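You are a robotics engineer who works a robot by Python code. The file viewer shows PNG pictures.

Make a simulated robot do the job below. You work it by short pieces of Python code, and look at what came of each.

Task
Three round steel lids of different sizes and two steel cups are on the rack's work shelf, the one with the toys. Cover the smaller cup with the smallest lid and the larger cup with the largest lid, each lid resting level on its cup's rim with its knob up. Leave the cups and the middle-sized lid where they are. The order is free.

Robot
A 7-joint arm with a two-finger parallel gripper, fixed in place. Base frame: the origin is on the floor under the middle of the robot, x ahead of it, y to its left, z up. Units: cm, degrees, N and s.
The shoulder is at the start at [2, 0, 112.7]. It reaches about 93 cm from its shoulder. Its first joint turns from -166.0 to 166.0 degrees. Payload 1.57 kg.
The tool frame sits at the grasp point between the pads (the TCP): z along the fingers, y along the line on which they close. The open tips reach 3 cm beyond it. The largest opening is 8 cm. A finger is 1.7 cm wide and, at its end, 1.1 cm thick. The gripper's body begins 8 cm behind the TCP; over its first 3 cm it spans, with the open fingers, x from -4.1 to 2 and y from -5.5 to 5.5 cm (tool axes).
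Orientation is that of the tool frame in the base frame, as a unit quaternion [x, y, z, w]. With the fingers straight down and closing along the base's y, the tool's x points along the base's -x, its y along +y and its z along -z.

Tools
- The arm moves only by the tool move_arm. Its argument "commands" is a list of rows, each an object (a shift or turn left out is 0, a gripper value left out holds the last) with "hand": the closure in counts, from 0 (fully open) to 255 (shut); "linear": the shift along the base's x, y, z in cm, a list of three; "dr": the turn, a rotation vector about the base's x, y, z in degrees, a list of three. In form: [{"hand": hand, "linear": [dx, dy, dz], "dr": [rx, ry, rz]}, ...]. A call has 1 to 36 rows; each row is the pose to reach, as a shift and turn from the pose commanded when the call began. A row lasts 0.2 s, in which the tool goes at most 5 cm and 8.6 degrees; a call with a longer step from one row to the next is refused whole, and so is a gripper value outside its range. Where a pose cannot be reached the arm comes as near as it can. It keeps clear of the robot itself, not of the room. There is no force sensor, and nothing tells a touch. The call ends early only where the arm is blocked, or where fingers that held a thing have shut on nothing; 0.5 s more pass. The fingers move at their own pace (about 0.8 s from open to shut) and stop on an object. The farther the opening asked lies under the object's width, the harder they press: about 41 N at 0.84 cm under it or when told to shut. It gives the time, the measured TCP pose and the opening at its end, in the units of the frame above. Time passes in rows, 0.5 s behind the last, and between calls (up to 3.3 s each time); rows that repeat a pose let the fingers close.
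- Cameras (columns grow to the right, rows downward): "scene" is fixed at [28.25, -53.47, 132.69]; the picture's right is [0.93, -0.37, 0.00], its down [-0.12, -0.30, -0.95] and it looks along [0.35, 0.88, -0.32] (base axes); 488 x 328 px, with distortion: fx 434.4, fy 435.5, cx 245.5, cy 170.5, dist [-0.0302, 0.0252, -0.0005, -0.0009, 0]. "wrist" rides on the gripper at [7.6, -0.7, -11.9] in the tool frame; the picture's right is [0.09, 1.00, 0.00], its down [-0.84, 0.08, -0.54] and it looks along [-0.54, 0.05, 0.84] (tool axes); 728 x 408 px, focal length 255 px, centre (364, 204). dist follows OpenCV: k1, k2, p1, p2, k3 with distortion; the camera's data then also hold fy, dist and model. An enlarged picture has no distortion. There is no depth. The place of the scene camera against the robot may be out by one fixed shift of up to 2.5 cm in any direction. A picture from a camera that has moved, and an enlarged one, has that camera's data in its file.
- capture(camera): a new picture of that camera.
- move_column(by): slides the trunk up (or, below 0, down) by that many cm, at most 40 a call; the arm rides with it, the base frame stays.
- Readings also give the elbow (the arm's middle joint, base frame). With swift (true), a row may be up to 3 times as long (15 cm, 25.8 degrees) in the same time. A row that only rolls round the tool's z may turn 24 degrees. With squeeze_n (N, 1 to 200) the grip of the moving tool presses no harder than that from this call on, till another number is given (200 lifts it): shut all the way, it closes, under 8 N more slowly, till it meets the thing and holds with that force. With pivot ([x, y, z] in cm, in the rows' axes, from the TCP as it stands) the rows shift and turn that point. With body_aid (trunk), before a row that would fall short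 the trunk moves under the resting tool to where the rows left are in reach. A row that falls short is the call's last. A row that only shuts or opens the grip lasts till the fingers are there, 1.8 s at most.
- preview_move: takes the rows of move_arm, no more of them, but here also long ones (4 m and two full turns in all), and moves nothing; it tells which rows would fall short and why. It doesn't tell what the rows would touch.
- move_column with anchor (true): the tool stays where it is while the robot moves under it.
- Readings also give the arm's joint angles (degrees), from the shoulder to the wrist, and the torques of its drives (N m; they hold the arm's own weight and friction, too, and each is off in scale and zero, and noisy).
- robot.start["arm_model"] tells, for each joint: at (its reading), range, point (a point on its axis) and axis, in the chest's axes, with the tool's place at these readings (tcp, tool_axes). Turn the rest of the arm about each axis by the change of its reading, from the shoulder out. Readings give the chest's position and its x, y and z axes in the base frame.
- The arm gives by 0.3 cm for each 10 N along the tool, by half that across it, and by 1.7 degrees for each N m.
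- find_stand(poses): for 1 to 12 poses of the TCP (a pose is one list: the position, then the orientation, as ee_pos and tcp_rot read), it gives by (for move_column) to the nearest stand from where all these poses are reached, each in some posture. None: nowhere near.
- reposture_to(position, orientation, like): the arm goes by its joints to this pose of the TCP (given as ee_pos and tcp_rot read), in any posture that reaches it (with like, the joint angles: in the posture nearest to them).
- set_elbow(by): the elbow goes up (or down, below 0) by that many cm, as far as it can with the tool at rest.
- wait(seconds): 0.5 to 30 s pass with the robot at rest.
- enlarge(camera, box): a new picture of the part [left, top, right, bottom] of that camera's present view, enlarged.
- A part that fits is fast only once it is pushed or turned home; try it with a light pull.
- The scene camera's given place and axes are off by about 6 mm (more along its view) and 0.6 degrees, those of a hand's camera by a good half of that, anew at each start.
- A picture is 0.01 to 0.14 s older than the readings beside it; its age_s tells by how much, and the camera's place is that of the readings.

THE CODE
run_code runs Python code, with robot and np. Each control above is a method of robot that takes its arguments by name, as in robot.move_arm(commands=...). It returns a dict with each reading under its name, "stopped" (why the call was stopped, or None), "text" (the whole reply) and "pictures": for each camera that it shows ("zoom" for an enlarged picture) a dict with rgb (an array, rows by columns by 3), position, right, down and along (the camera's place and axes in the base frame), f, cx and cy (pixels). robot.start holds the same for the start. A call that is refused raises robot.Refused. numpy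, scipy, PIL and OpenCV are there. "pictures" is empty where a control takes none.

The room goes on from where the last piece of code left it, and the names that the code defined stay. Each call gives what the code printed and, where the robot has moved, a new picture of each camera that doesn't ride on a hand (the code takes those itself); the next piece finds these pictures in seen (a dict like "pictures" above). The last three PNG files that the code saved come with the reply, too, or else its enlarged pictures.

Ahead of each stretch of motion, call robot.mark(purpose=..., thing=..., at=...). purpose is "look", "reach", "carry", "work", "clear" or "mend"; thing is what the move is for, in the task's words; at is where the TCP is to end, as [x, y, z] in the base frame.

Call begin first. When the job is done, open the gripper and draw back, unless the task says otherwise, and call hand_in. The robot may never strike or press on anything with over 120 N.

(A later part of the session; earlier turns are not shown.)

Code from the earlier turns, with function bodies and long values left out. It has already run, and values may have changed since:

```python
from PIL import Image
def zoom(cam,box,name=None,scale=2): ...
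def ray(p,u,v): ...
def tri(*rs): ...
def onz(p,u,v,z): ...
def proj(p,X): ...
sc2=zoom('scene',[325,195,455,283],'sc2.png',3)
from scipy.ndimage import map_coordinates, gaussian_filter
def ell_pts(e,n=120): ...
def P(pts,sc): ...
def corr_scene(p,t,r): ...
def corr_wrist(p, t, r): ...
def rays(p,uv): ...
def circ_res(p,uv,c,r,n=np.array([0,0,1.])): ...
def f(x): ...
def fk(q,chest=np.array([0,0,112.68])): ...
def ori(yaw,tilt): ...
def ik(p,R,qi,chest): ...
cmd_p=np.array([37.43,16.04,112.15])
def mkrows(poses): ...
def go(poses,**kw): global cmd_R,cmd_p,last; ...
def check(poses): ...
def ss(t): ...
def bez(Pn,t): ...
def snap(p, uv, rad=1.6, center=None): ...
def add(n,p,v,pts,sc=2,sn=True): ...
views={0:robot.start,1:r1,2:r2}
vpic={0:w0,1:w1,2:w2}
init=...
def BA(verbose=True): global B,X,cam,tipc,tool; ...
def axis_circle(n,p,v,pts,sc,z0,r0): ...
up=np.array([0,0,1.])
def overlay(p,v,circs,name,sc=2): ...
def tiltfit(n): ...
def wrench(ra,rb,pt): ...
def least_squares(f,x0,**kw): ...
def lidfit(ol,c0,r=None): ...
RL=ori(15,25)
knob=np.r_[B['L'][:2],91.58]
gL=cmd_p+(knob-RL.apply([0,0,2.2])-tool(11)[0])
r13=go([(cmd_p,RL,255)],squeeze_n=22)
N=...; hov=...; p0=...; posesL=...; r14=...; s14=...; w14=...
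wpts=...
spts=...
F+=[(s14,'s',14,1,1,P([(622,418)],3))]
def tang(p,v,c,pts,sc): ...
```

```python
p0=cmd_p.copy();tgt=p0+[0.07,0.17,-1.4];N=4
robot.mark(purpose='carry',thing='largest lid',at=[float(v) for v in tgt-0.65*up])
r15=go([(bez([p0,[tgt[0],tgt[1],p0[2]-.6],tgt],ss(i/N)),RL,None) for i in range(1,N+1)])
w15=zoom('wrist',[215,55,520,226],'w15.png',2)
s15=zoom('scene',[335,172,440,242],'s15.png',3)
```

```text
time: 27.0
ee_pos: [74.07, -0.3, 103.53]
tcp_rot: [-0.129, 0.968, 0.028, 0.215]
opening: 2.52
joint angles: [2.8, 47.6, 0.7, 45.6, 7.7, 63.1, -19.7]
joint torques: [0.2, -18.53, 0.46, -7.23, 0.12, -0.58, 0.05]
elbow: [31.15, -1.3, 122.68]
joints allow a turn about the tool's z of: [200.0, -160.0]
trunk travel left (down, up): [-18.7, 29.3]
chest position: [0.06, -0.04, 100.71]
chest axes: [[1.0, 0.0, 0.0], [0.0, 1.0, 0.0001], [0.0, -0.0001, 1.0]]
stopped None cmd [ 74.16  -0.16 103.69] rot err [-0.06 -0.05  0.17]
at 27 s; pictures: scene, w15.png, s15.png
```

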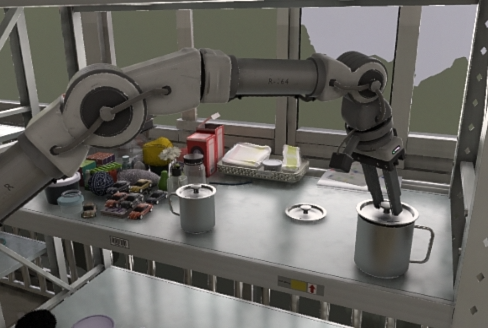

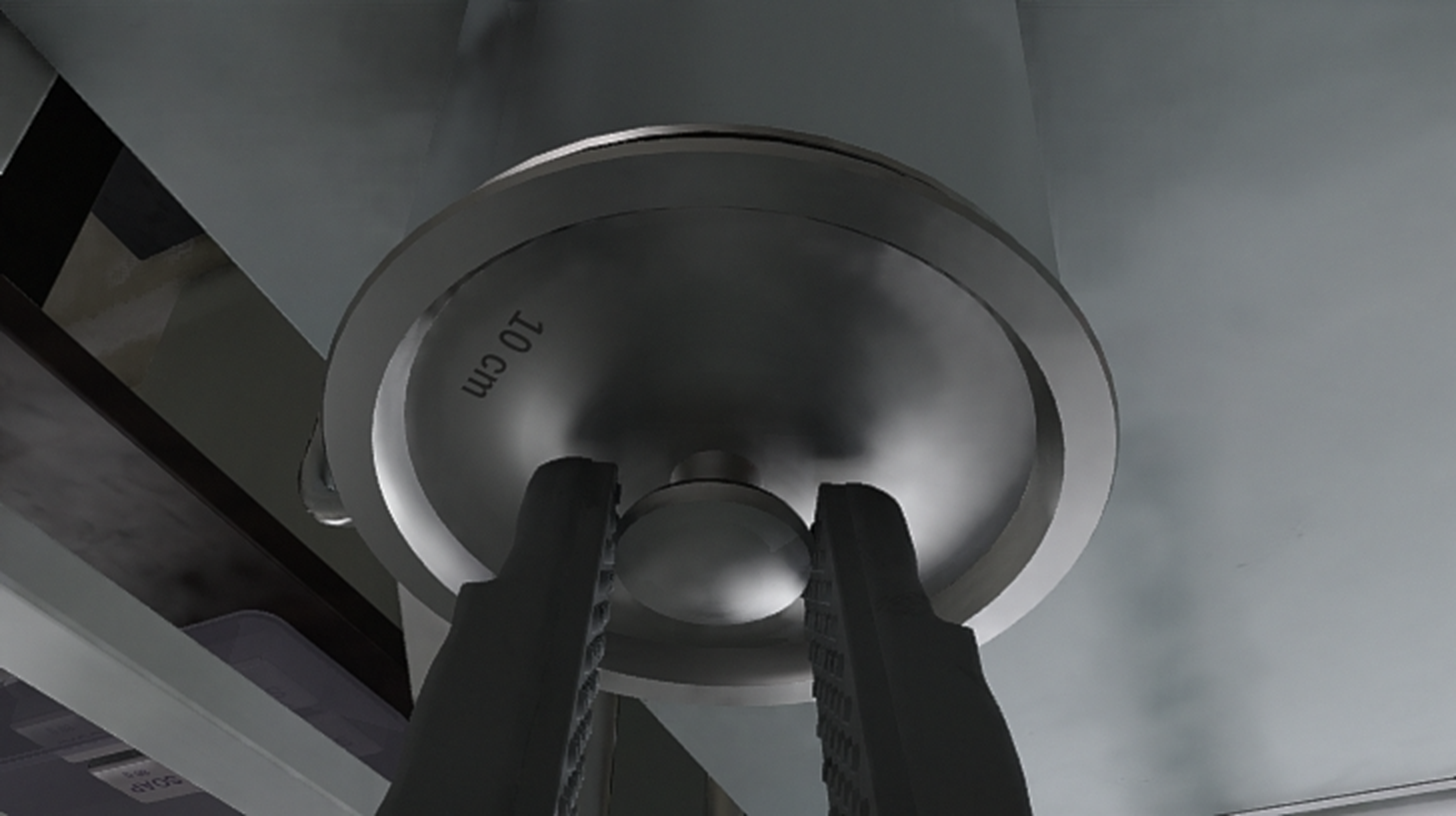

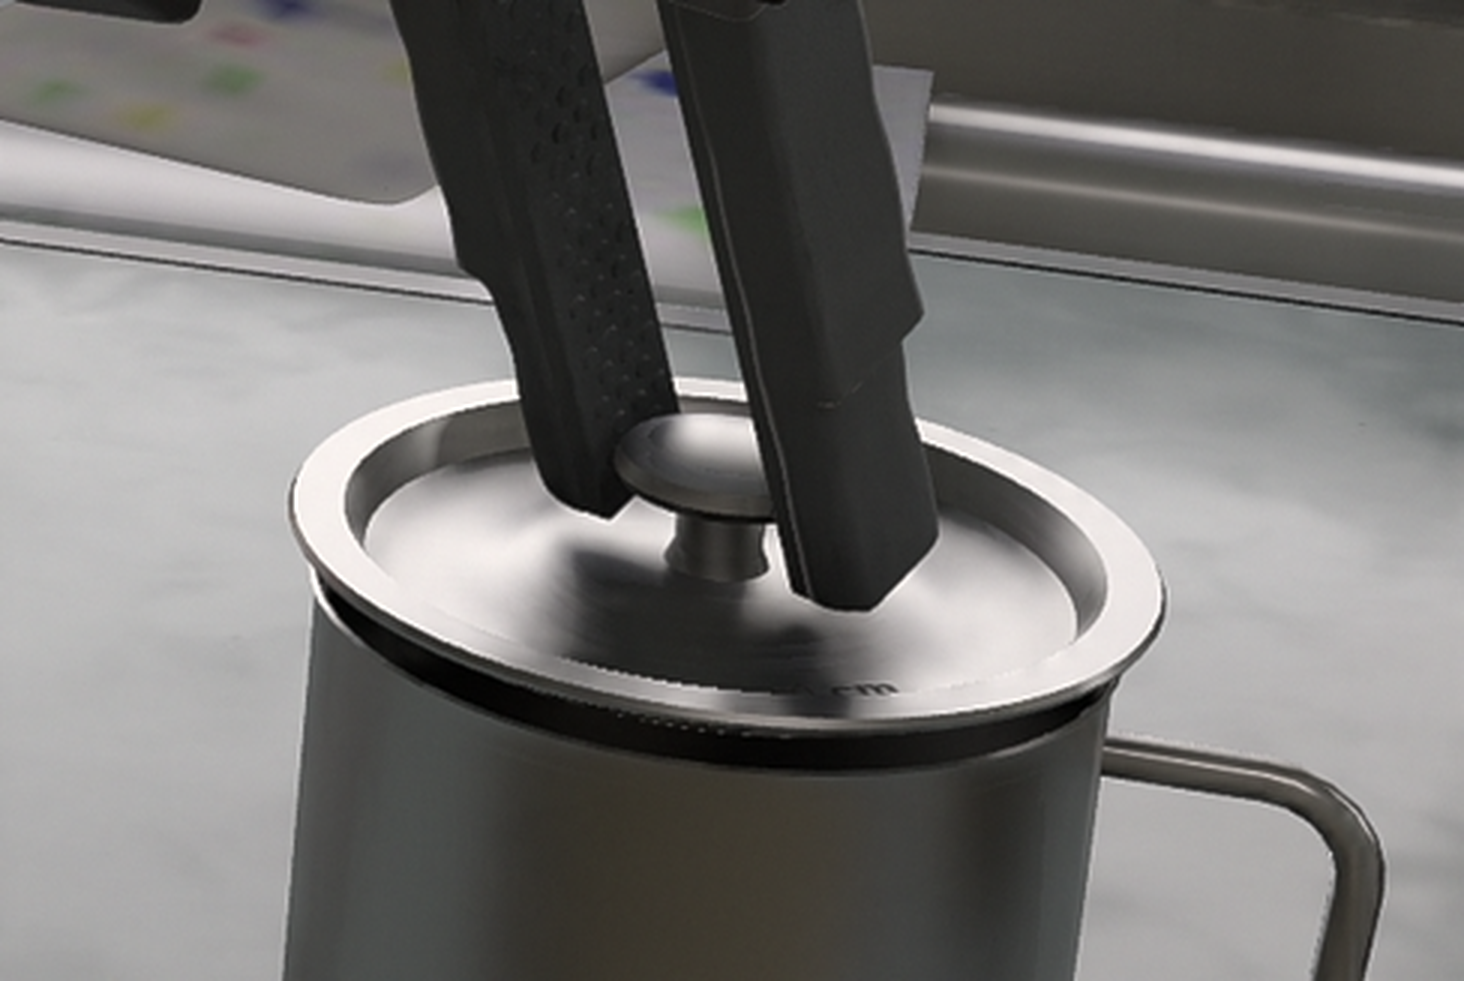

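```python
for n in B: init[n]=list(B[n])
views[15]=r15;vpic[15]=w15;init['L3']=[74.86,-0.1,100.74,5.14]
add('L3',w15,15,wpts)
add('L3',s15,'s',[(292,503),(332,435),(420,395),(510,381),(710,380),(940,425),(1068,485),(1135,541),(1162,597),(1115,667),(1010,706),(840,718),(640,697),(470,645),(352,581)],3)
add('c2',w15,15,[(500,174),(560,146),(640,127),(720,122),(800,129),(880,153)],sn=False)
BA(False)
print(B['c2']-B['L3'],tiltfit('L3'))
print(tang(w15,15,B['c2'],[(467,5),(440,110),(409,225),(1017,5),(1038,140),(1057,260)],2))
```

```text
cost 205.71840257100394 scene [-0.76 -0.96 -0.92 -0.29  0.59 -0.11] wrist [ 0.05  0.72  0.01 -0.42 -0.13 -0.37] tip [0.82 0.09 2.95]
0 [ 0.07  0.05 -0.07 -0.02 -0.01  0.08] [ 37.38  16.05 124.1 ]
1 [ 0.1  -0.    0.07  0.02 -0.01 -0.05] [ 37.33  16.   112.18]
2 [ 0.03 -0.05 -0.03  0.   -0.03 -0.  ] [65.13 30.29 98.4 ]
3 [ 0.08 -0.    0.13  0.02 -0.13  0.01] [66.12 31.59 93.53]
4 [-0.04  0.11 -0.06  0.01  0.05  0.02] [60.73 37.31 93.41]
6 [ 0.06 -0.02  0.08  0.01 -0.03 -0.01] [ 48.05  27.02 103.62]
7 [ 0.06  0.04 -0.04 -0.   -0.   -0.  ] [ 47.99  27.03 101.15]
11 [-0.07  0.03  0.03  0.04  0.07 -0.01] [69.82 14.08 98.62]
14 [ 0.02 -0.05  0.05 -0.03 -0.01 -0.01] [ 73.95  -0.41 104.98]
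15 [ 0.01  0.02 -0.   -0.01 -0.01  0.  ] [ 74.08  -0.29 103.52]
S [66.88 31.87 90.55  4.16] [0.06 0.05 0.1  0.01]
M [72.98 24.25 90.64  4.65] [0.06 0.05 0.1  0.01]
L [71.73 14.22 90.59  5.17] [0.06 0.04 0.1  0.01]
c1 [48.71 27.6  97.76  3.85] [0.04 0.04 0.09 0.01]
c2 [74.85 -0.05 99.83  4.85] [0.07 0.05 0.09 0.01]
S2 [61.44 37.78 90.57  4.16] [0.06 0.08 0.11 0.02]
S3 [ 48.72  27.5  100.8    4.13] [0.04 0.05 0.09 0.01]
L2 [ 74.78  -0.18 102.15   5.14] [0.07 0.05 0.09 0.02]
L3 [ 74.89  -0.07 100.72   5.13] [0.07 0.05 0.1  0.02]
[-0.04  0.03 -0.89 -0.28] [ 74.89  -0.08 100.72   0.17  -0.1    5.13]
[4.752, 4.721, 4.71, -4.742, -4.732, -4.728]
at 27 s; pictures: none, as the robot has not moved
```

```python
p0=cmd_p.copy();tgt=p0+[-0.03,0.03,-0.7];N=3
robot.mark(purpose='carry',thing='largest lid',at=[float(v) for v in tgt])
r16=go([(p0+(tgt-p0)*ss(i/N),RL,None) for i in range(1,N+1)])
print(wrench(r15,r16,B['c2'][:3]))
w16=zoom('wrist',[215,55,520,226],'w16.png',2)
s16=zoom('scene',[335,172,440,242],'s16.png',3)
```

```text
time: 27.7
ee_pos: [74.12, -0.17, 103.35]
tcp_rot: [-0.129, 0.967, 0.03, 0.217]
opening: 2.52
joint angles: [2.9, 47.7, 0.9, 46.1, 7.9, 62.3, -19.9]
joint torques: [-0.54, -14.63, -0.14, -4.89, -0.24, -0.27, 0.12]
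elbow: [31.05, -1.6, 122.41]
joints allow a turn about the tool's z of: [200.0, -170.0]
trunk travel left (down, up): [-18.7, 29.3]
chest position: [0.03, -0.04, 100.72]
chest axes: [[1.0, 0.0, 0.0005], [0.0, 1.0, 0.0], [-0.0005, 0.0, 1.0]]
stopped None cmd [ 74.13  -0.13 102.99] rot err [ 0.19 -0.27  0.22]
(array([-0.59, -0.32,  5.46]), array([-0.5 , -0.07, -0.61,  0.07, -0.27, -0.08,  0.07]))
at 28 s; pictures: scene, w16.png, s16.png
```

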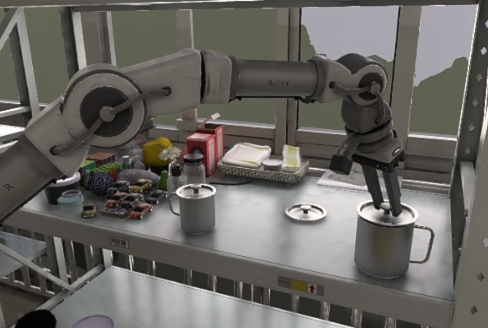

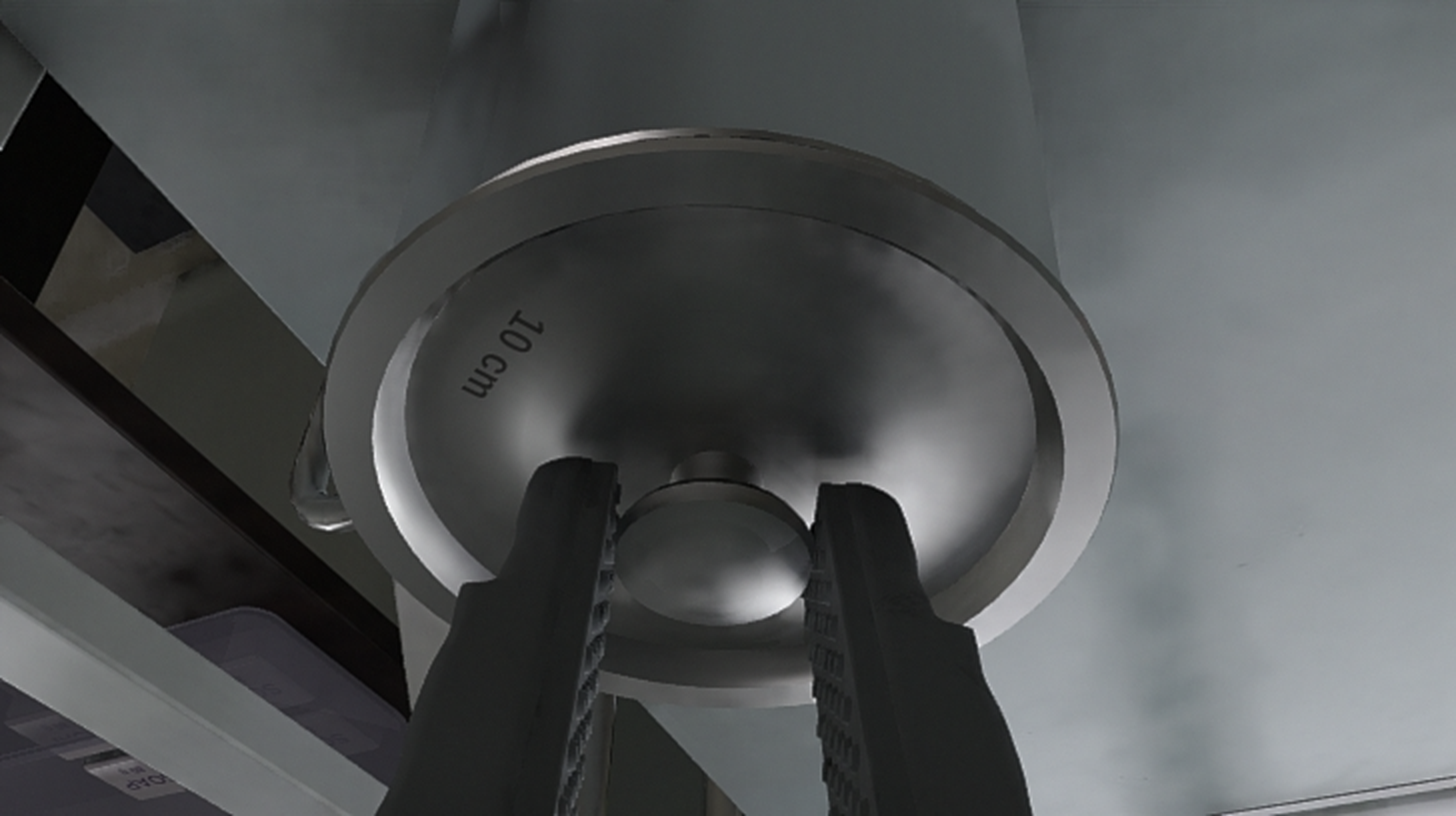

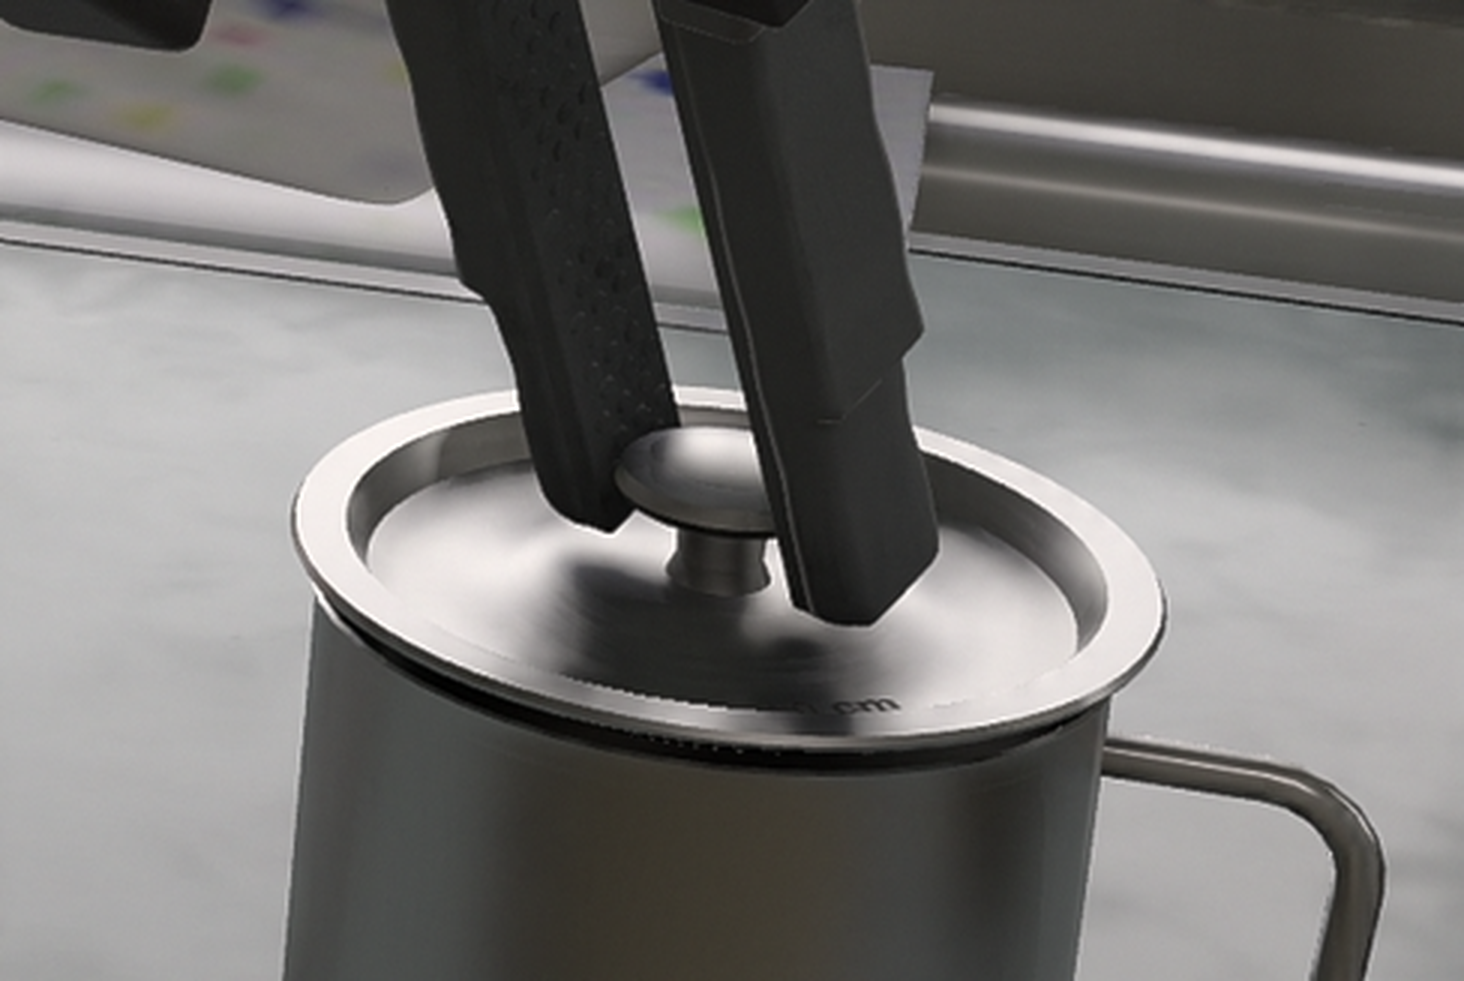

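```python
for n in B: init[n]=list(B[n])
views[16]=r16;vpic[16]=w16;init['L4']=[74.95,0,100.5,5.14]
wp2=[(326,415),(360,304),(440,223),(560,169),(710,150),(860,174),(980,233),(1075,321),(1115,440),(1090,541),(1040,603),(985,643),(790,705),(720,707),(620,697),(420,599),(360,535),(333,470)]
add('L4',w16,16,wp2)
add('L4',s16,'s',[(296,518),(334,449),(420,406),(510,391),(710,388),(940,433),(1068,494),(1135,551),(1163,610),(1115,681),(1010,722),(840,736),(640,716),(470,663),(354,597)],3)
add('c2',w16,16,[(500,174),(560,148),(640,130),(720,126),(800,134),(880,157)],sn=False)
BA(False)
print(B['c2']-B['L4'],tiltfit('L4'))
print(tang(w16,16,B['c2'],[(459,5),(432,110),(400,225),(1016,5),(1038,140),(1057,260)],2))
```

```text
cost 217.897255443965 scene [-0.75 -0.9  -0.85 -0.33  0.63 -0.12] wrist [ 0.05  0.74  0.   -0.37 -0.14 -0.38] tip [0.82 0.09 2.93]
0 [ 0.08  0.05 -0.06 -0.02 -0.02  0.08] [ 37.4   16.06 124.11]
1 [ 0.11  0.    0.08  0.02 -0.02 -0.05] [ 37.33  16.   112.19]
2 [ 0.03 -0.05 -0.04  0.01 -0.03 -0.  ] [65.13 30.29 98.39]
3 [ 0.07 -0.    0.11  0.03 -0.13  0.  ] [66.11 31.59 93.52]
4 [-0.05  0.11 -0.07  0.02  0.05  0.02] [60.73 37.31 93.4 ]
6 [ 0.06 -0.02  0.08  0.01 -0.04 -0.01] [ 48.05  27.02 103.62]
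7 [ 0.06  0.04 -0.04 -0.   -0.   -0.  ] [ 47.99  27.03 101.15]
11 [-0.08  0.03  0.02  0.05  0.06 -0.01] [69.81 14.08 98.61]
14 [ 0.02 -0.03  0.05 -0.02 -0.01 -0.01] [ 73.95  -0.4  104.97]
15 [ 0.01  0.03 -0.01 -0.   -0.01  0.01] [ 74.08  -0.28 103.52]
16 [-0.   -0.02  0.06 -0.05  0.04 -0.  ] [ 74.16  -0.22 103.29]
S [66.87 31.86 90.55  4.15] [0.06 0.05 0.1  0.01]
M [72.96 24.25 90.64  4.65] [0.06 0.05 0.1  0.01]
L [71.71 14.22 90.6   5.16] [0.06 0.04 0.1  0.01]
c1 [48.7  27.59 97.77  3.84] [0.04 0.04 0.1  0.01]
c2 [74.84 -0.03 99.84  4.84] [0.06 0.04 0.09 0.01]
S2 [61.43 37.78 90.57  4.15] [0.06 0.08 0.11 0.02]
S3 [ 48.72  27.49 100.81   4.13] [0.04 0.05 0.09 0.01]
L2 [ 74.77  -0.17 102.16   5.13] [0.07 0.05 0.09 0.02]
L3 [ 74.88  -0.06 100.73   5.12] [0.07 0.05 0.1  0.02]
L4 [ 75.     0.03 100.49   5.15] [0.07 0.05 0.1  0.02]
[-0.16 -0.06 -0.65 -0.31] [ 74.99   0.02 100.5   -0.39  -0.41   5.13]
[4.753, 4.725, 4.727, -4.727, -4.73, -4.725]
at 28 s; pictures: none, as the robot has not moved
```

```python
p0=cmd_p.copy();sh=np.array([-0.16,-0.07,0])
robot.mark(purpose='mend',thing='largest lid',at=[float(v) for v in p0+sh])
r17=go([(p0+0.35*up+0.5*sh,RL,None),(p0+0.35*up+sh,RL,None),(p0+0.12*up+sh,RL,None),(p0+sh,RL,None)])
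print(wrench(r15,r17,B['c2'][:3]))
w17=zoom('wrist',[215,55,520,226],'w17.png',2)
s17=zoom('scene',[335,172,440,242],'s17.png',3)
```

```text
time: 28.6
ee_pos: [74.02, -0.21, 103.24]
tcp_rot: [-0.129, 0.967, 0.03, 0.216]
opening: 2.52
joint angles: [2.9, 47.1, 0.9, 47.2, 7.9, 61.8, -19.9]
joint torques: [-0.06, -14.39, 0.41, -5.67, -0.07, -0.03, -0.03]
elbow: [30.57, -1.28, 122.48]
joints allow a turn about the tool's z of: [200.0, -170.0]
trunk travel left (down, up): [-18.7, 29.3]
chest position: [0.04, -0.04, 100.71]
chest axes: [[1.0, 0.0, 0.0003], [0.0, 1.0, 0.0], [-0.0003, 0.0, 1.0]]
stopped None cmd [ 73.97  -0.2  102.99] rot err [ 0.18 -0.16  0.23]
(array([-1.69, -0.28,  5.43]), array([-0.06,  0.21, -0.04, -0.45, -0.1 ,  0.42, -0.08]))
at 29 s; pictures: scene, w17.png, s17.png
```

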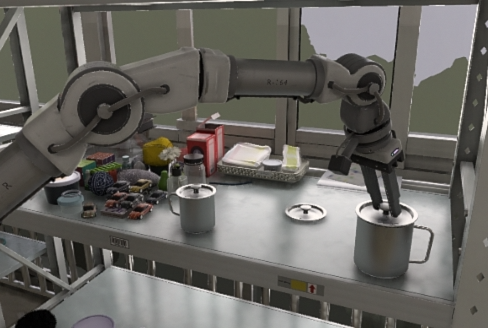

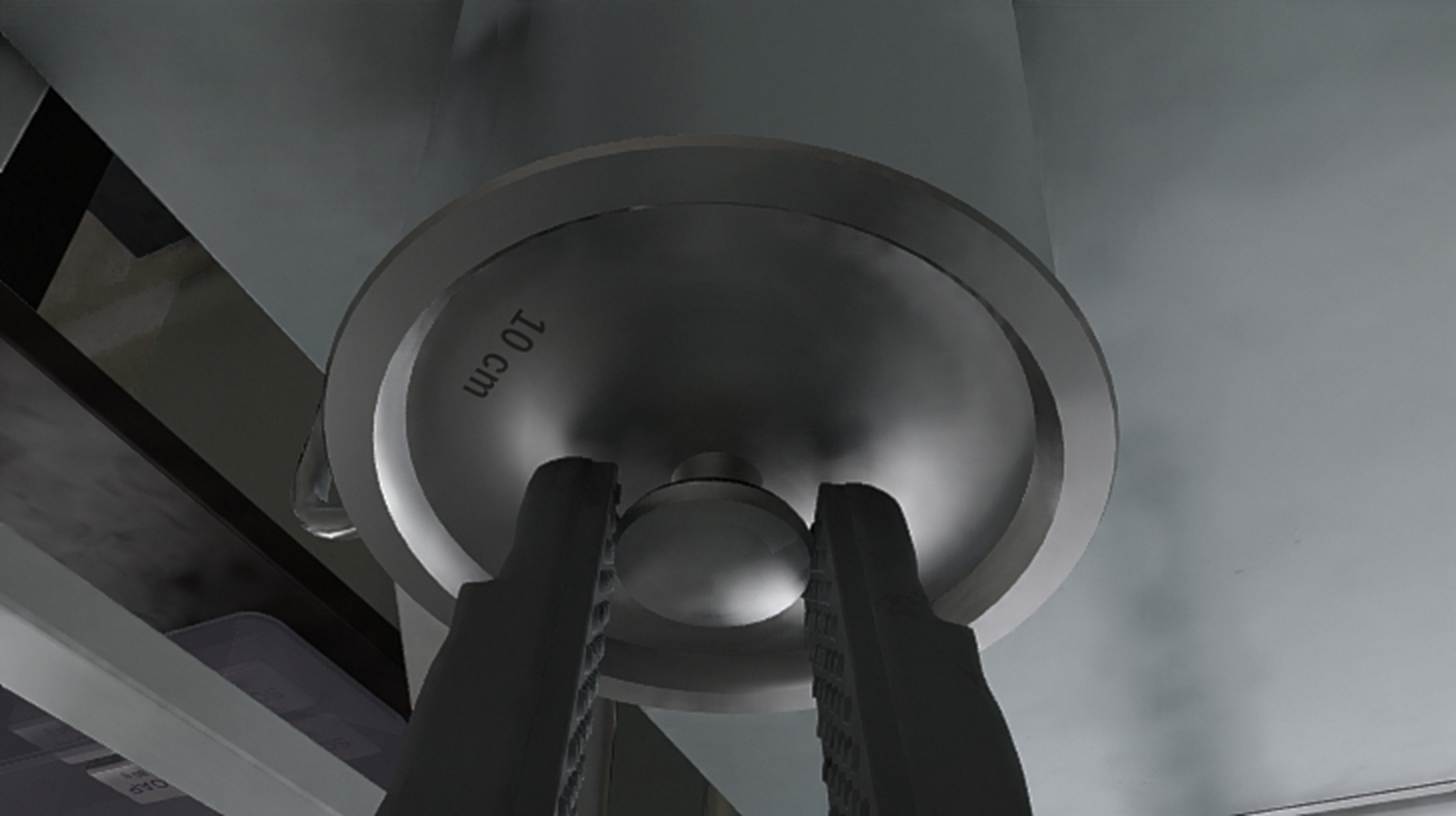

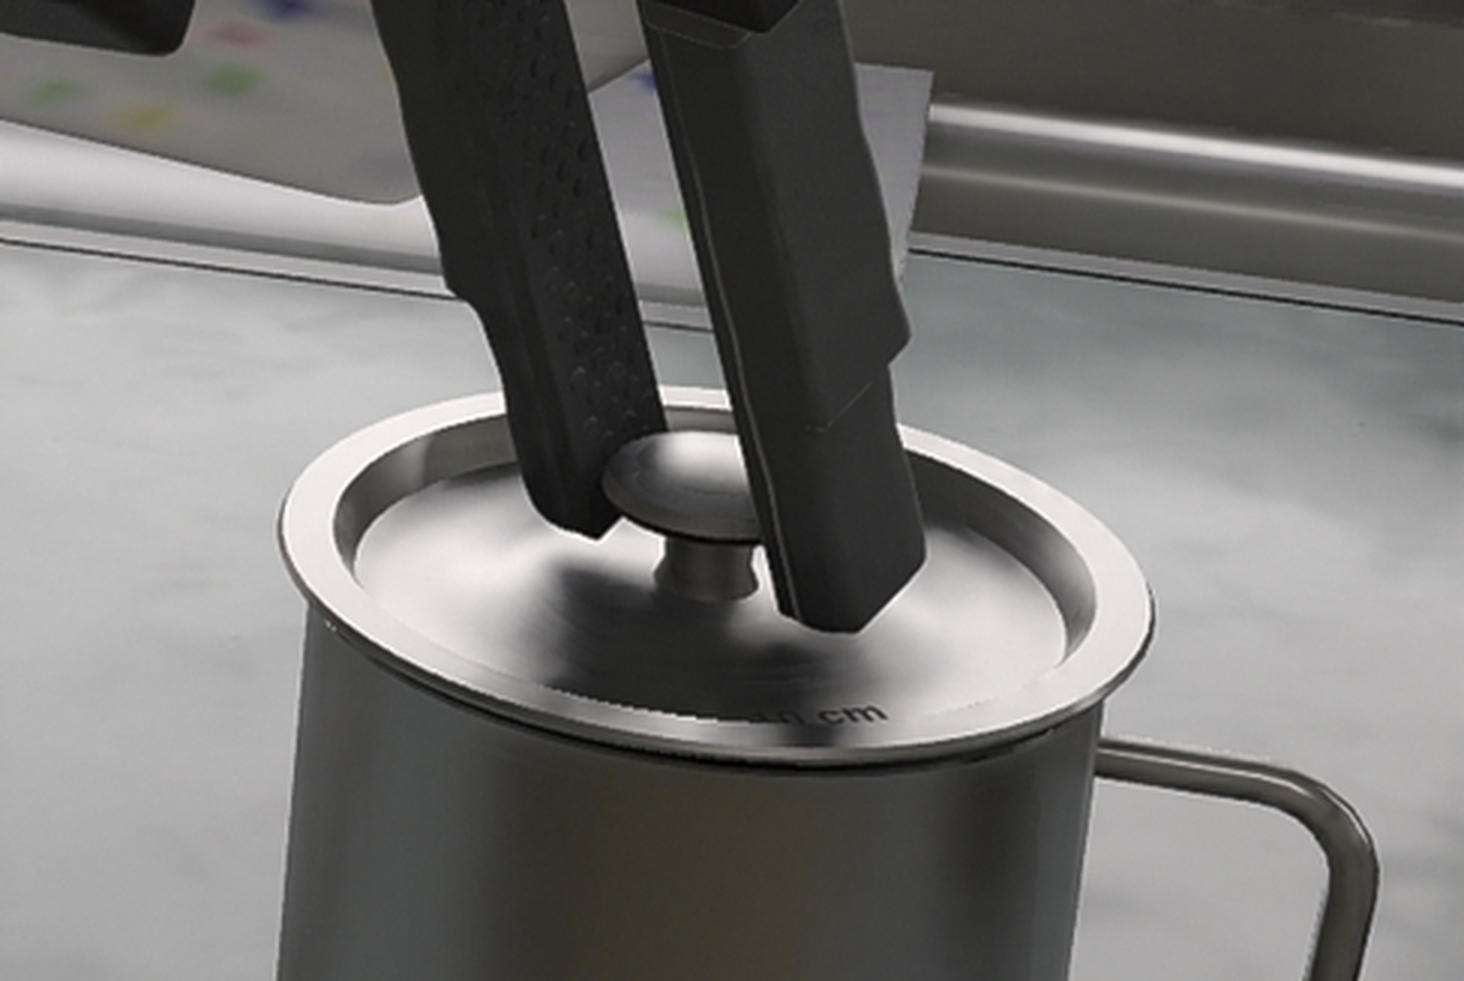

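```python
def edge_x(p,u,v,sc,rad=4):
    g=gaussian_filter(p['rgb'].astype(float).mean(2),0.7);a=P([(u,v)],sc)[0];s=np.arange(-rad,rad,.05)
    pr=map_coordinates(g,[0*s+a[1],a[0]+s],order=3,mode='nearest');j=np.argmax(np.abs(np.gradient(pr)))
    return ((a[0]+s[j]+.5)*sc-.5,v)
def state(wp,sp,wl_,sl_,wc,scup,c0,r):
    ft=lidfit([(wp,None,wl_,2),(sp,'s',sl_,3)],c0);print('lid',ft)
    a=tang(wp,None,ft[0],wc,2);b=tang(sp,'s',ft[0],[edge_x(sp,u,v,3,2) for u,v in scup],3);print(a,b)
    A=[];y=[]
    for p,v,t in((wp,None,a),(sp,'s',b)):
        d=ft[0][:2]-cam(p,v)['position'][:2];d/=np.linalg.norm(d);A.append([-d[1],d[0]]);y.append(np.mean(t))
    print('lid minus cup',np.linalg.solve(A,y))
state(w16,s16,wp2,[(296,518),(334,449),(420,406),(510,391),(710,388),(940,433),(1068,494),(1135,551),(1163,610),(1115,681),(1010,722),(840,736),(640,716),(470,663),(354,597)],
  [(459,5),(432,110),(400,225),(1016,5),(1038,140),(1057,260)],[(308,650),(283,970),(1107,720),(1076,970)],B['L4'],5.13)
state(w17,s17,[(328,415),(362,302),(440,221),(560,166),(710,146),(860,171),(980,230),(1075,319),(1116,440),(1090,544),(1040,607),(985,648),(790,711),(720,713),(620,702),(420,601),(360,535),(334,470)],
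  [(282,530),(320,456),(410,409),(495,393),(700,387),(930,430),(1056,490),(1125,548),(1152,608),(1105,683),(1000,731),(830,749),(630,731),(460,679),(342,611)],
  [(463,5),(437,110),(406,220),(1013,5),(1035,140),(1053,260)],[(303,650),(277,970),(1101,720),(1070,970)],B['L4'],5.13)
```

```text
lid (array([ 74.98,   0.03, 100.48,  -0.42,  -0.45,   5.12]), np.float64(0.6552528310679993))
[4.795, 4.768, 4.773, -4.782, -4.784, -4.779] [-4.809, -4.799, 4.703, 4.714]
lid minus cup [0.09 0.03]
lid (array([ 74.91,   0.06, 100.44,  -1.47,  -0.85,   5.14]), np.float64(1.145895634014959))
[4.806, 4.767, 4.778, -4.742, -4.753, -4.741] [-4.829, -4.823, 4.697, 4.698]
lid minus cup [0.14 0.07]
at 29 s; pictures: none, as the robot has not moved
```

```python
def state(wp,sp,wl_,sl_,wc,scup,c0,r):
    fw=lidfit([(wp,None,wl_,2)],c0,r);fs=lidfit([(sp,'s',sl_,3)],c0,r);print('wrist',fw,'scene',fs)
    a=tang(wp,None,fw[0],[edge_x(wp,u,v,2,2) for u,v in wc],2);b=tang(sp,'s',fs[0],[edge_x(sp,u,v,3,2) for u,v in scup],3);print(a,b)
    A=[];y=[]
    for p,v,t in((wp,None,a),(sp,'s',b)):
        d=fw[0][:2]-cam(p,v)['position'][:2];d/=np.linalg.norm(d);A.append([-d[1],d[0]]);y.append(np.mean(t))
    print('lid minus cup',np.round(y,3),np.linalg.solve(A,y))
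sc_=[(308,650),(283,970),(1107,720),(1076,970)]
state(w15,s15,wpts,[(292,503),(332,435),(420,395),(510,381),(710,380),(940,425),(1068,485),(1135,541),(1162,597),(1115,667),(1010,706),(840,718),(640,697),(470,645),(352,581)],[(467,5),(440,110),(409,225),(1017,5),(1038,140),(1057,260)],sc_,B['L4'],5.13)
state(w16,s16,wp2,[(296,518),(334,449),(420,406),(510,391),(710,388),(940,433),(1068,494),(1135,551),(1163,610),(1115,681),(1010,722),(840,736),(640,716),(470,663),(354,597)],
  [(459,5),(432,110),(400,225),(1016,5),(1038,140),(1057,260)],sc_,B['L4'],5.13)
state(w17,s17,[(328,415),(362,302),(440,221),(560,166),(710,146),(860,171),(980,230),(1075,319),(1116,440),(1090,544),(1040,607),(985,648),(790,711),(720,713),(620,702),(420,601),(360,535),(334,470)],
  [(282,530),(320,456),(410,409),(495,393),(700,387),(930,430),(1056,490),(1125,548),(1152,608),(1105,683),(1000,731),(830,749),(630,731),(460,679),(342,611)],
  [(463,5),(437,110),(406,220),(1013,5),(1035,140),(1053,260)],[(303,650),(277,970),(1101,720),(1070,970)],B['L4'],5.13)
a=zoom('scene',[325,195,455,283],'a.png',3)
g=lambda p:p['rgb'].astype(float).mean(2)
Image.fromarray(np.dstack([g(a),g(sc2),g(sc2)]).astype(np.uint8)).resize((1464,981),Image.LANCZOS).save('diff.png')
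```

```text
wrist (array([ 74.88,  -0.09, 100.72,   0.16,  -0.1 ,   5.15]), np.float64(0.6442129207314113)) scene (array([ 74.9 ,  -0.04, 100.72,   0.27,  -0.04,   5.15]), np.float64(0.4754273051829514))
[4.725, 4.699, 4.729, -4.775, -4.775, -4.773] [-4.792, -4.786, 4.704, 4.713]
lid minus cup [-0.03 -0.04] [ 0.04 -0.02]
wrist (array([ 75.  ,   0.05, 100.45,  -0.49,  -0.48,   5.15]), np.float64(0.5612962535220922)) scene (array([ 75.06,   0.09, 100.45,  -0.36,  -0.44,   5.15]), np.float64(0.5216389606588384))
[4.817, 4.817, 4.815, -4.785, -4.842, -4.789] [-4.84, -4.83, 4.684, 4.695]
lid minus cup [ 0.01 -0.07] [0.14 0.05]
wrist (array([ 74.88,   0.04, 100.5 ,  -1.56,  -0.91,   5.15]), np.float64(0.6169351453207506)) scene (array([ 74.78,  -0.01, 100.46,  -1.39,  -0.82,   5.15]), np.float64(0.4384719519510298))
[4.795, 4.732, 4.779, -4.716, -4.801, -4.741] [-4.762, -4.755, 4.747, 4.748]
lid minus cup [ 0.01 -0.01] [0.02 0.02]
at 29 s; pictures: a.png, diff.png
```

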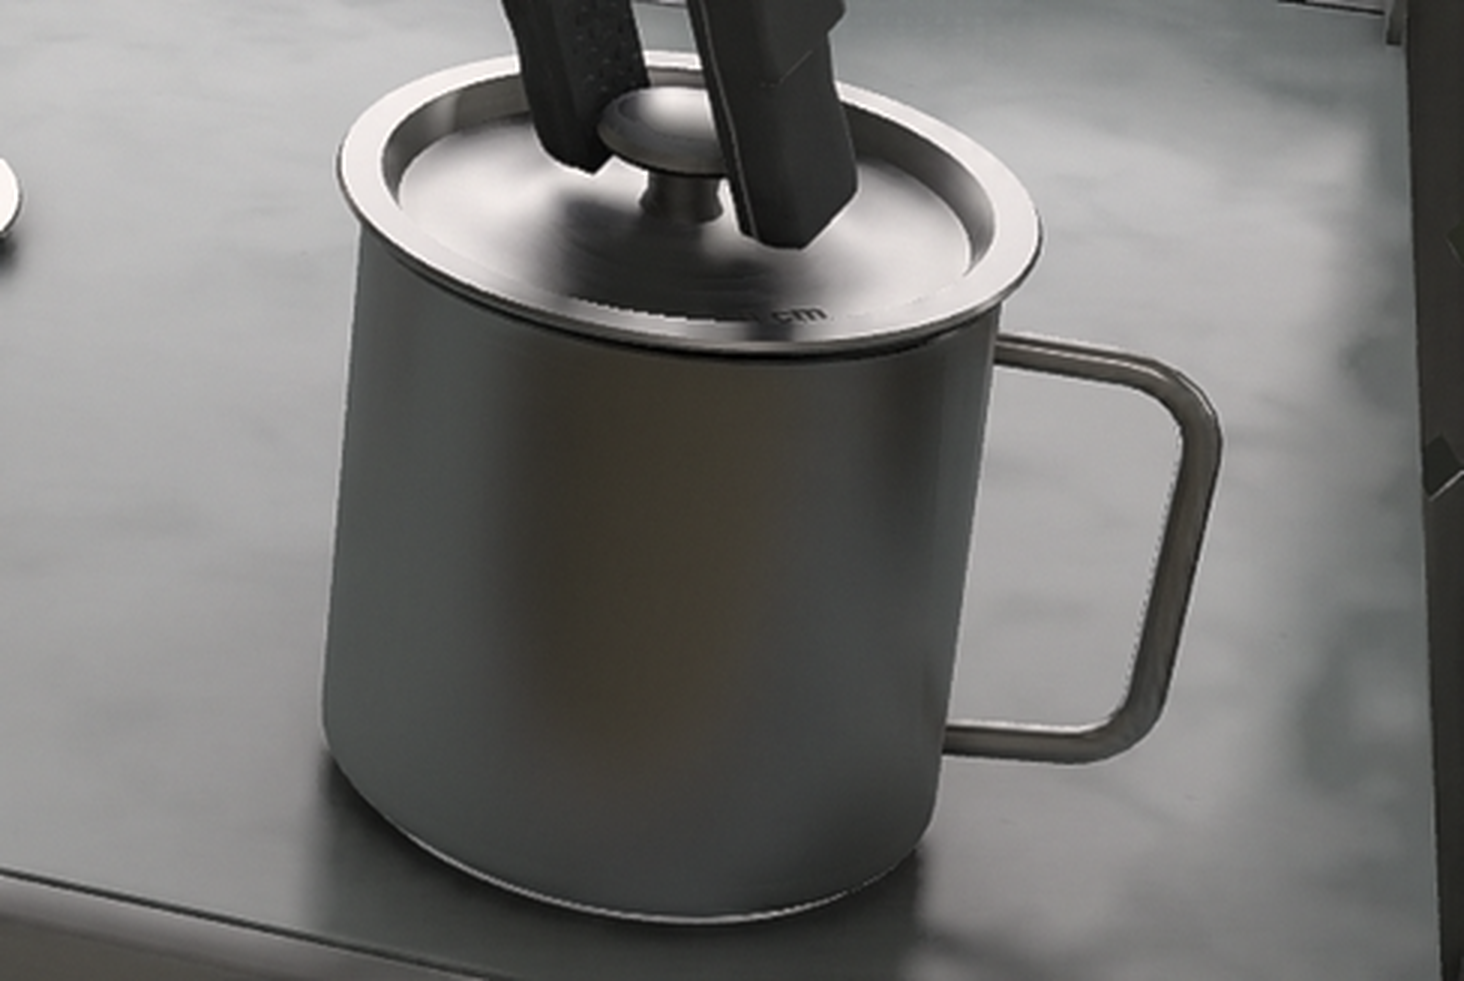

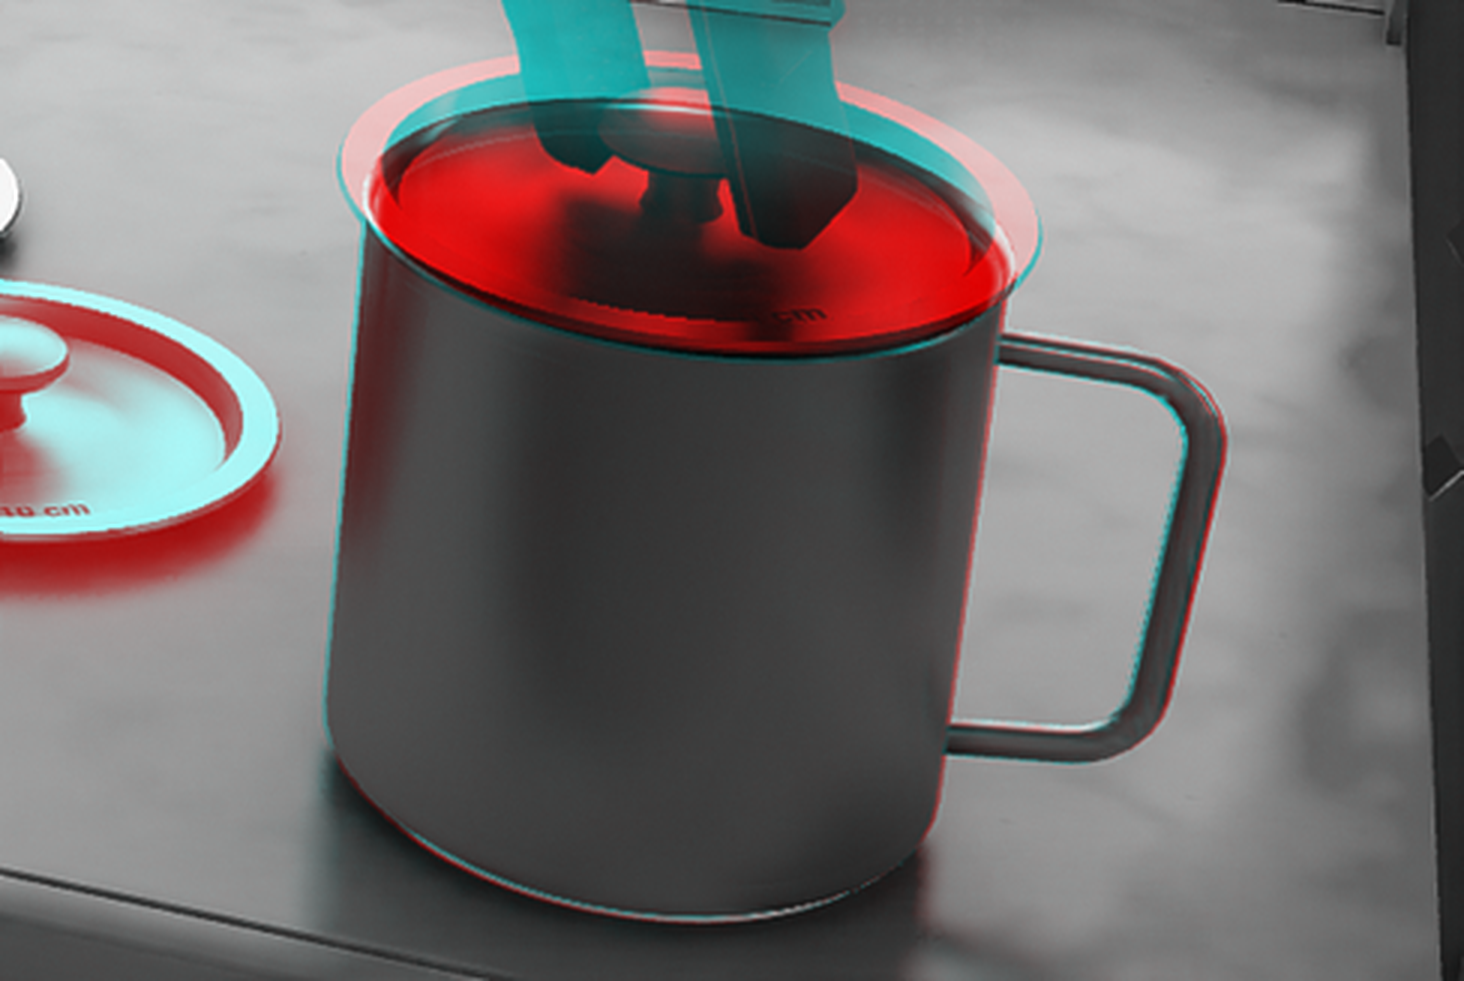

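```python
p0=cmd_p.copy();sh=np.array([-0.15,-0.11,0])
robot.mark(purpose='mend',thing='largest lid',at=[float(v) for v in p0+sh-0.05*up])
r18=go([(p0+0.52*up,RL,None),(p0+0.55*up+0.7*sh,RL,None),(p0+0.42*up+sh,RL,None),(p0+0.15*up+sh,RL,None),(p0-0.05*up+sh,RL,None)])
print(wrench(r15,r18,B['c2'][:3]))
w18=zoom('wrist',[215,55,520,226],'w18.png',2)
s18=zoom('scene',[335,172,440,242],'s18.png',3)
```

```text
time: 29.9
ee_pos: [73.82, -0.29, 103.38]
tcp_rot: [-0.13, 0.967, 0.027, 0.218]
opening: 2.52
joint angles: [2.8, 46.5, 0.8, 48.3, 7.6, 61.1, -20.0]
joint torques: [0.98, -13.87, 0.0, -4.39, -0.06, 0.46, 0.09]
elbow: [30.45, -1.44, 122.85]
joints allow a turn about the tool's z of: [210.0, -170.0]
trunk travel left (down, up): [-18.7, 29.3]
chest position: [0.04, -0.03, 100.72]
chest axes: [[1.0, 0.0, 0.0003], [0.0, 1.0, -0.0001], [-0.0003, 0.0001, 1.0]]
stopped None cmd [ 73.82  -0.31 102.94] rot err [-0.15 -0.43  0.26]
(array([1.09, 0.85, 6.26]), array([ 0.16,  0.1 ,  0.13, -0.17,  0.22,  0.18,  0.04]))
at 30 s; pictures: scene, w18.png, s18.png
```

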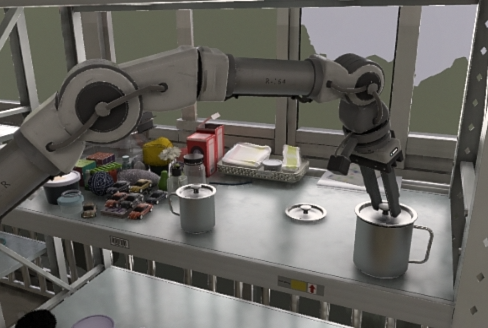

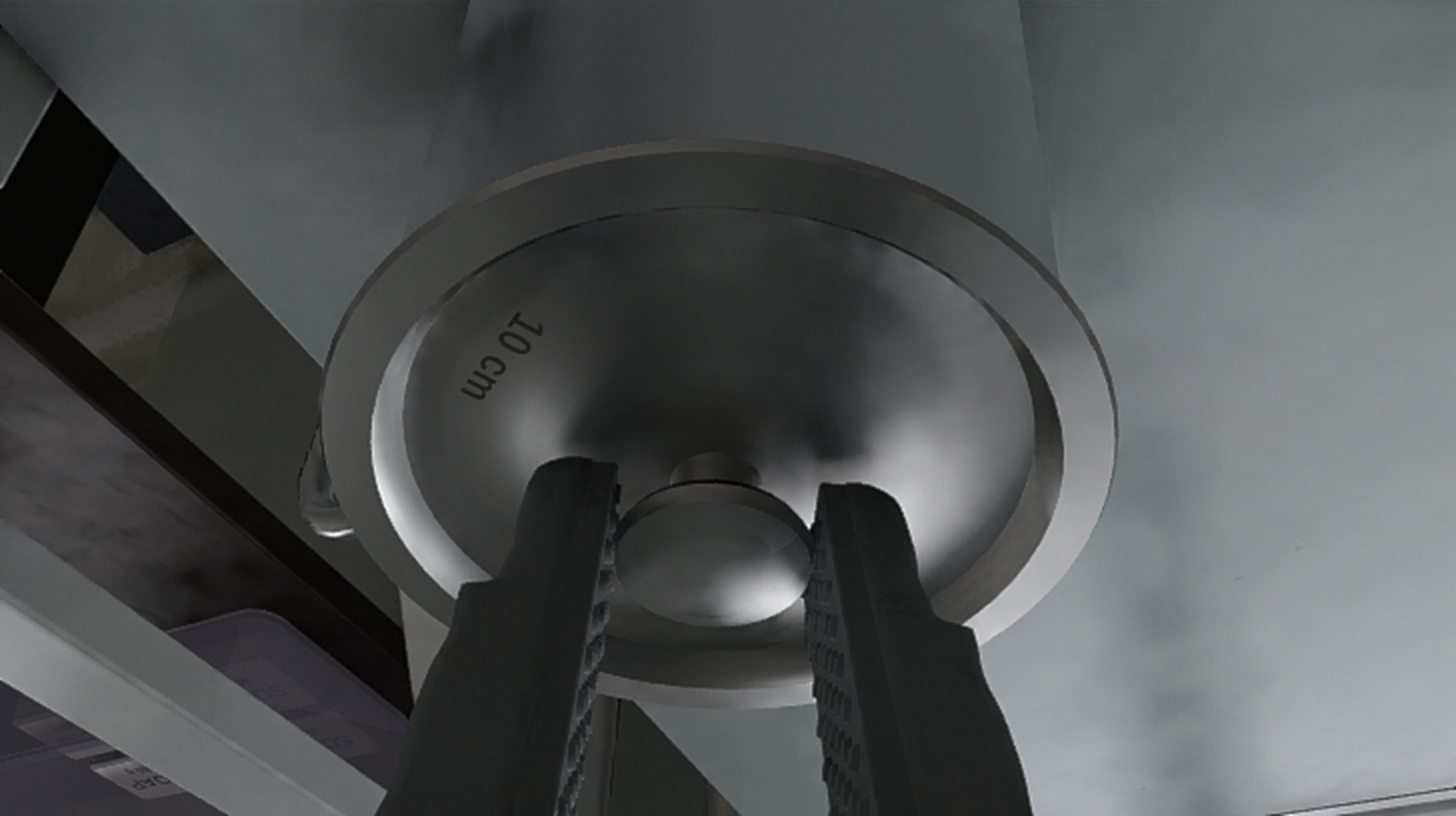

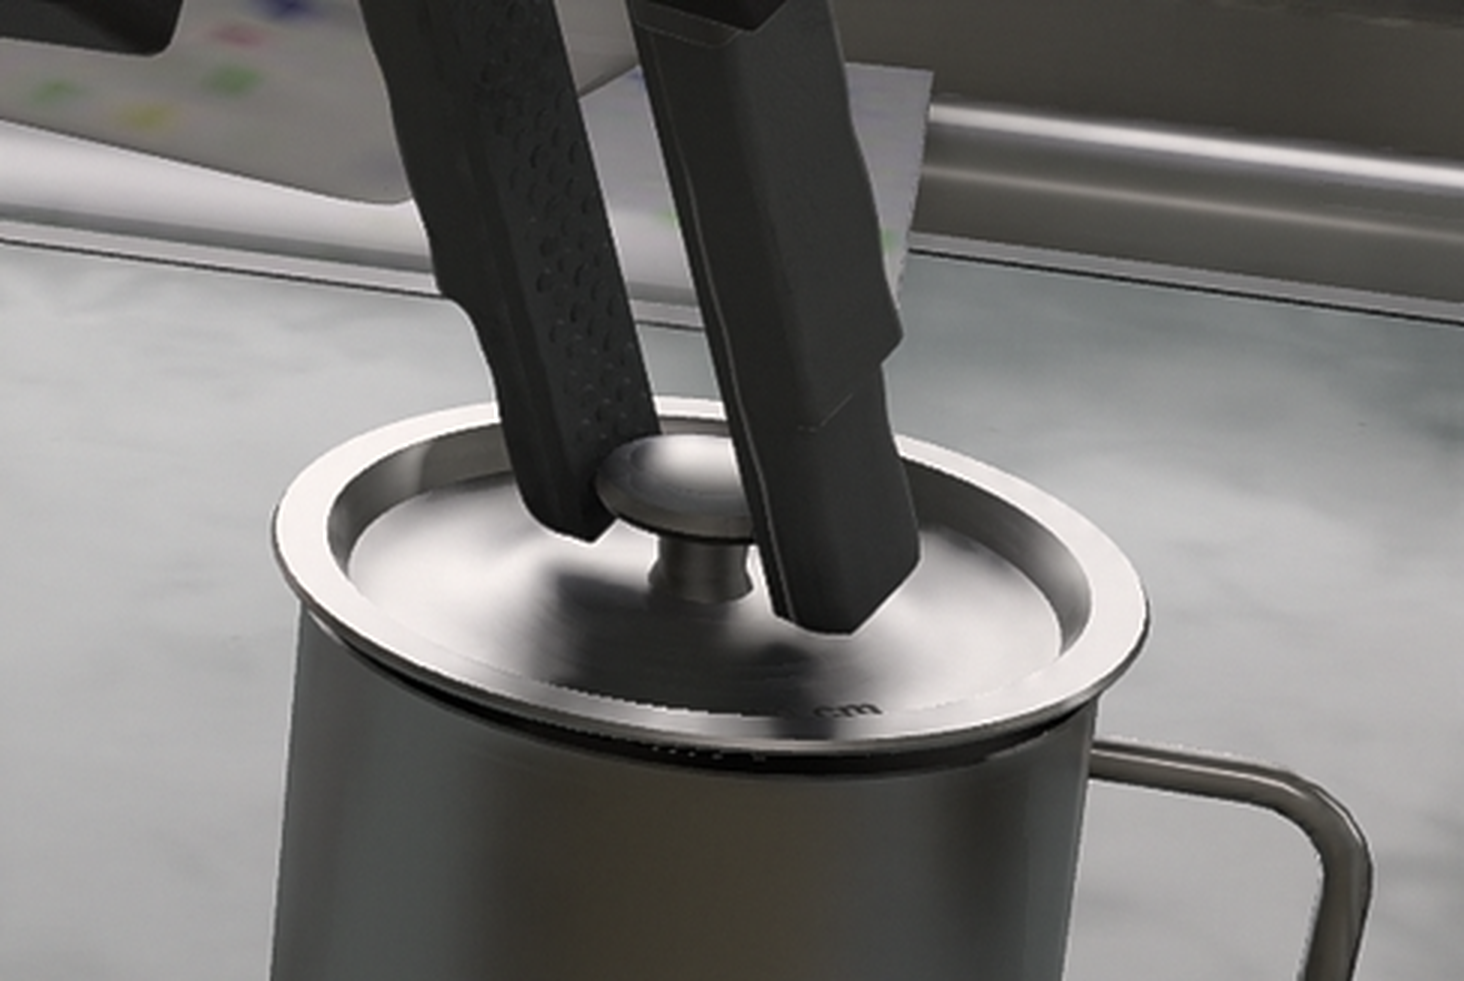

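```python
s18p=[(276,533),(314,462),(405,418),(490,403),(700,400),(925,444),(1050,503),(1118,559),(1144,617),(1097,688),(992,729),(822,742),(622,722),(452,672),(335,610)]
state(w18,s18,[(324,415),(359,305),(440,224),(560,170),(710,152),(860,177),(980,236),(1075,323),(1114,440),(1089,541),(1040,603),(985,643),(790,706),(720,708),(620,699),(420,601),(359,535),(331,470)],s18p,
  [(470,5),(443,110),(412,215),(1019,5),(1039,140),(1056,260)],[(297,650),(271,970),(1096,720),(1064,970)],B['L4'],5.13)
sm=zoom('scene',[156,170,238,225],'sm.png',3)
b=zoom('scene',[352,200,420,246],None)
im=(255*(b['rgb']/255.)**0.5).astype(np.uint8);Image.fromarray(im).resize((1464,981),Image.LANCZOS).save('b.png')
```

```text
wrist (array([ 74.61,  -0.15, 100.4 ,  -0.53,   0.33,   5.15]), np.float64(0.9619819934447411)) scene (array([ 74.57,  -0.14, 100.5 ,  -0.21,   0.19,   5.15]), np.float64(0.7685422161620709))
[4.736, 4.621, 4.738, -4.756, -4.754, -4.756] [-4.755, -4.753, 4.728, 4.739]
lid minus cup [-0.03 -0.01] [-0.02 -0.04]
at 30 s; pictures: sm.png, b.png
```

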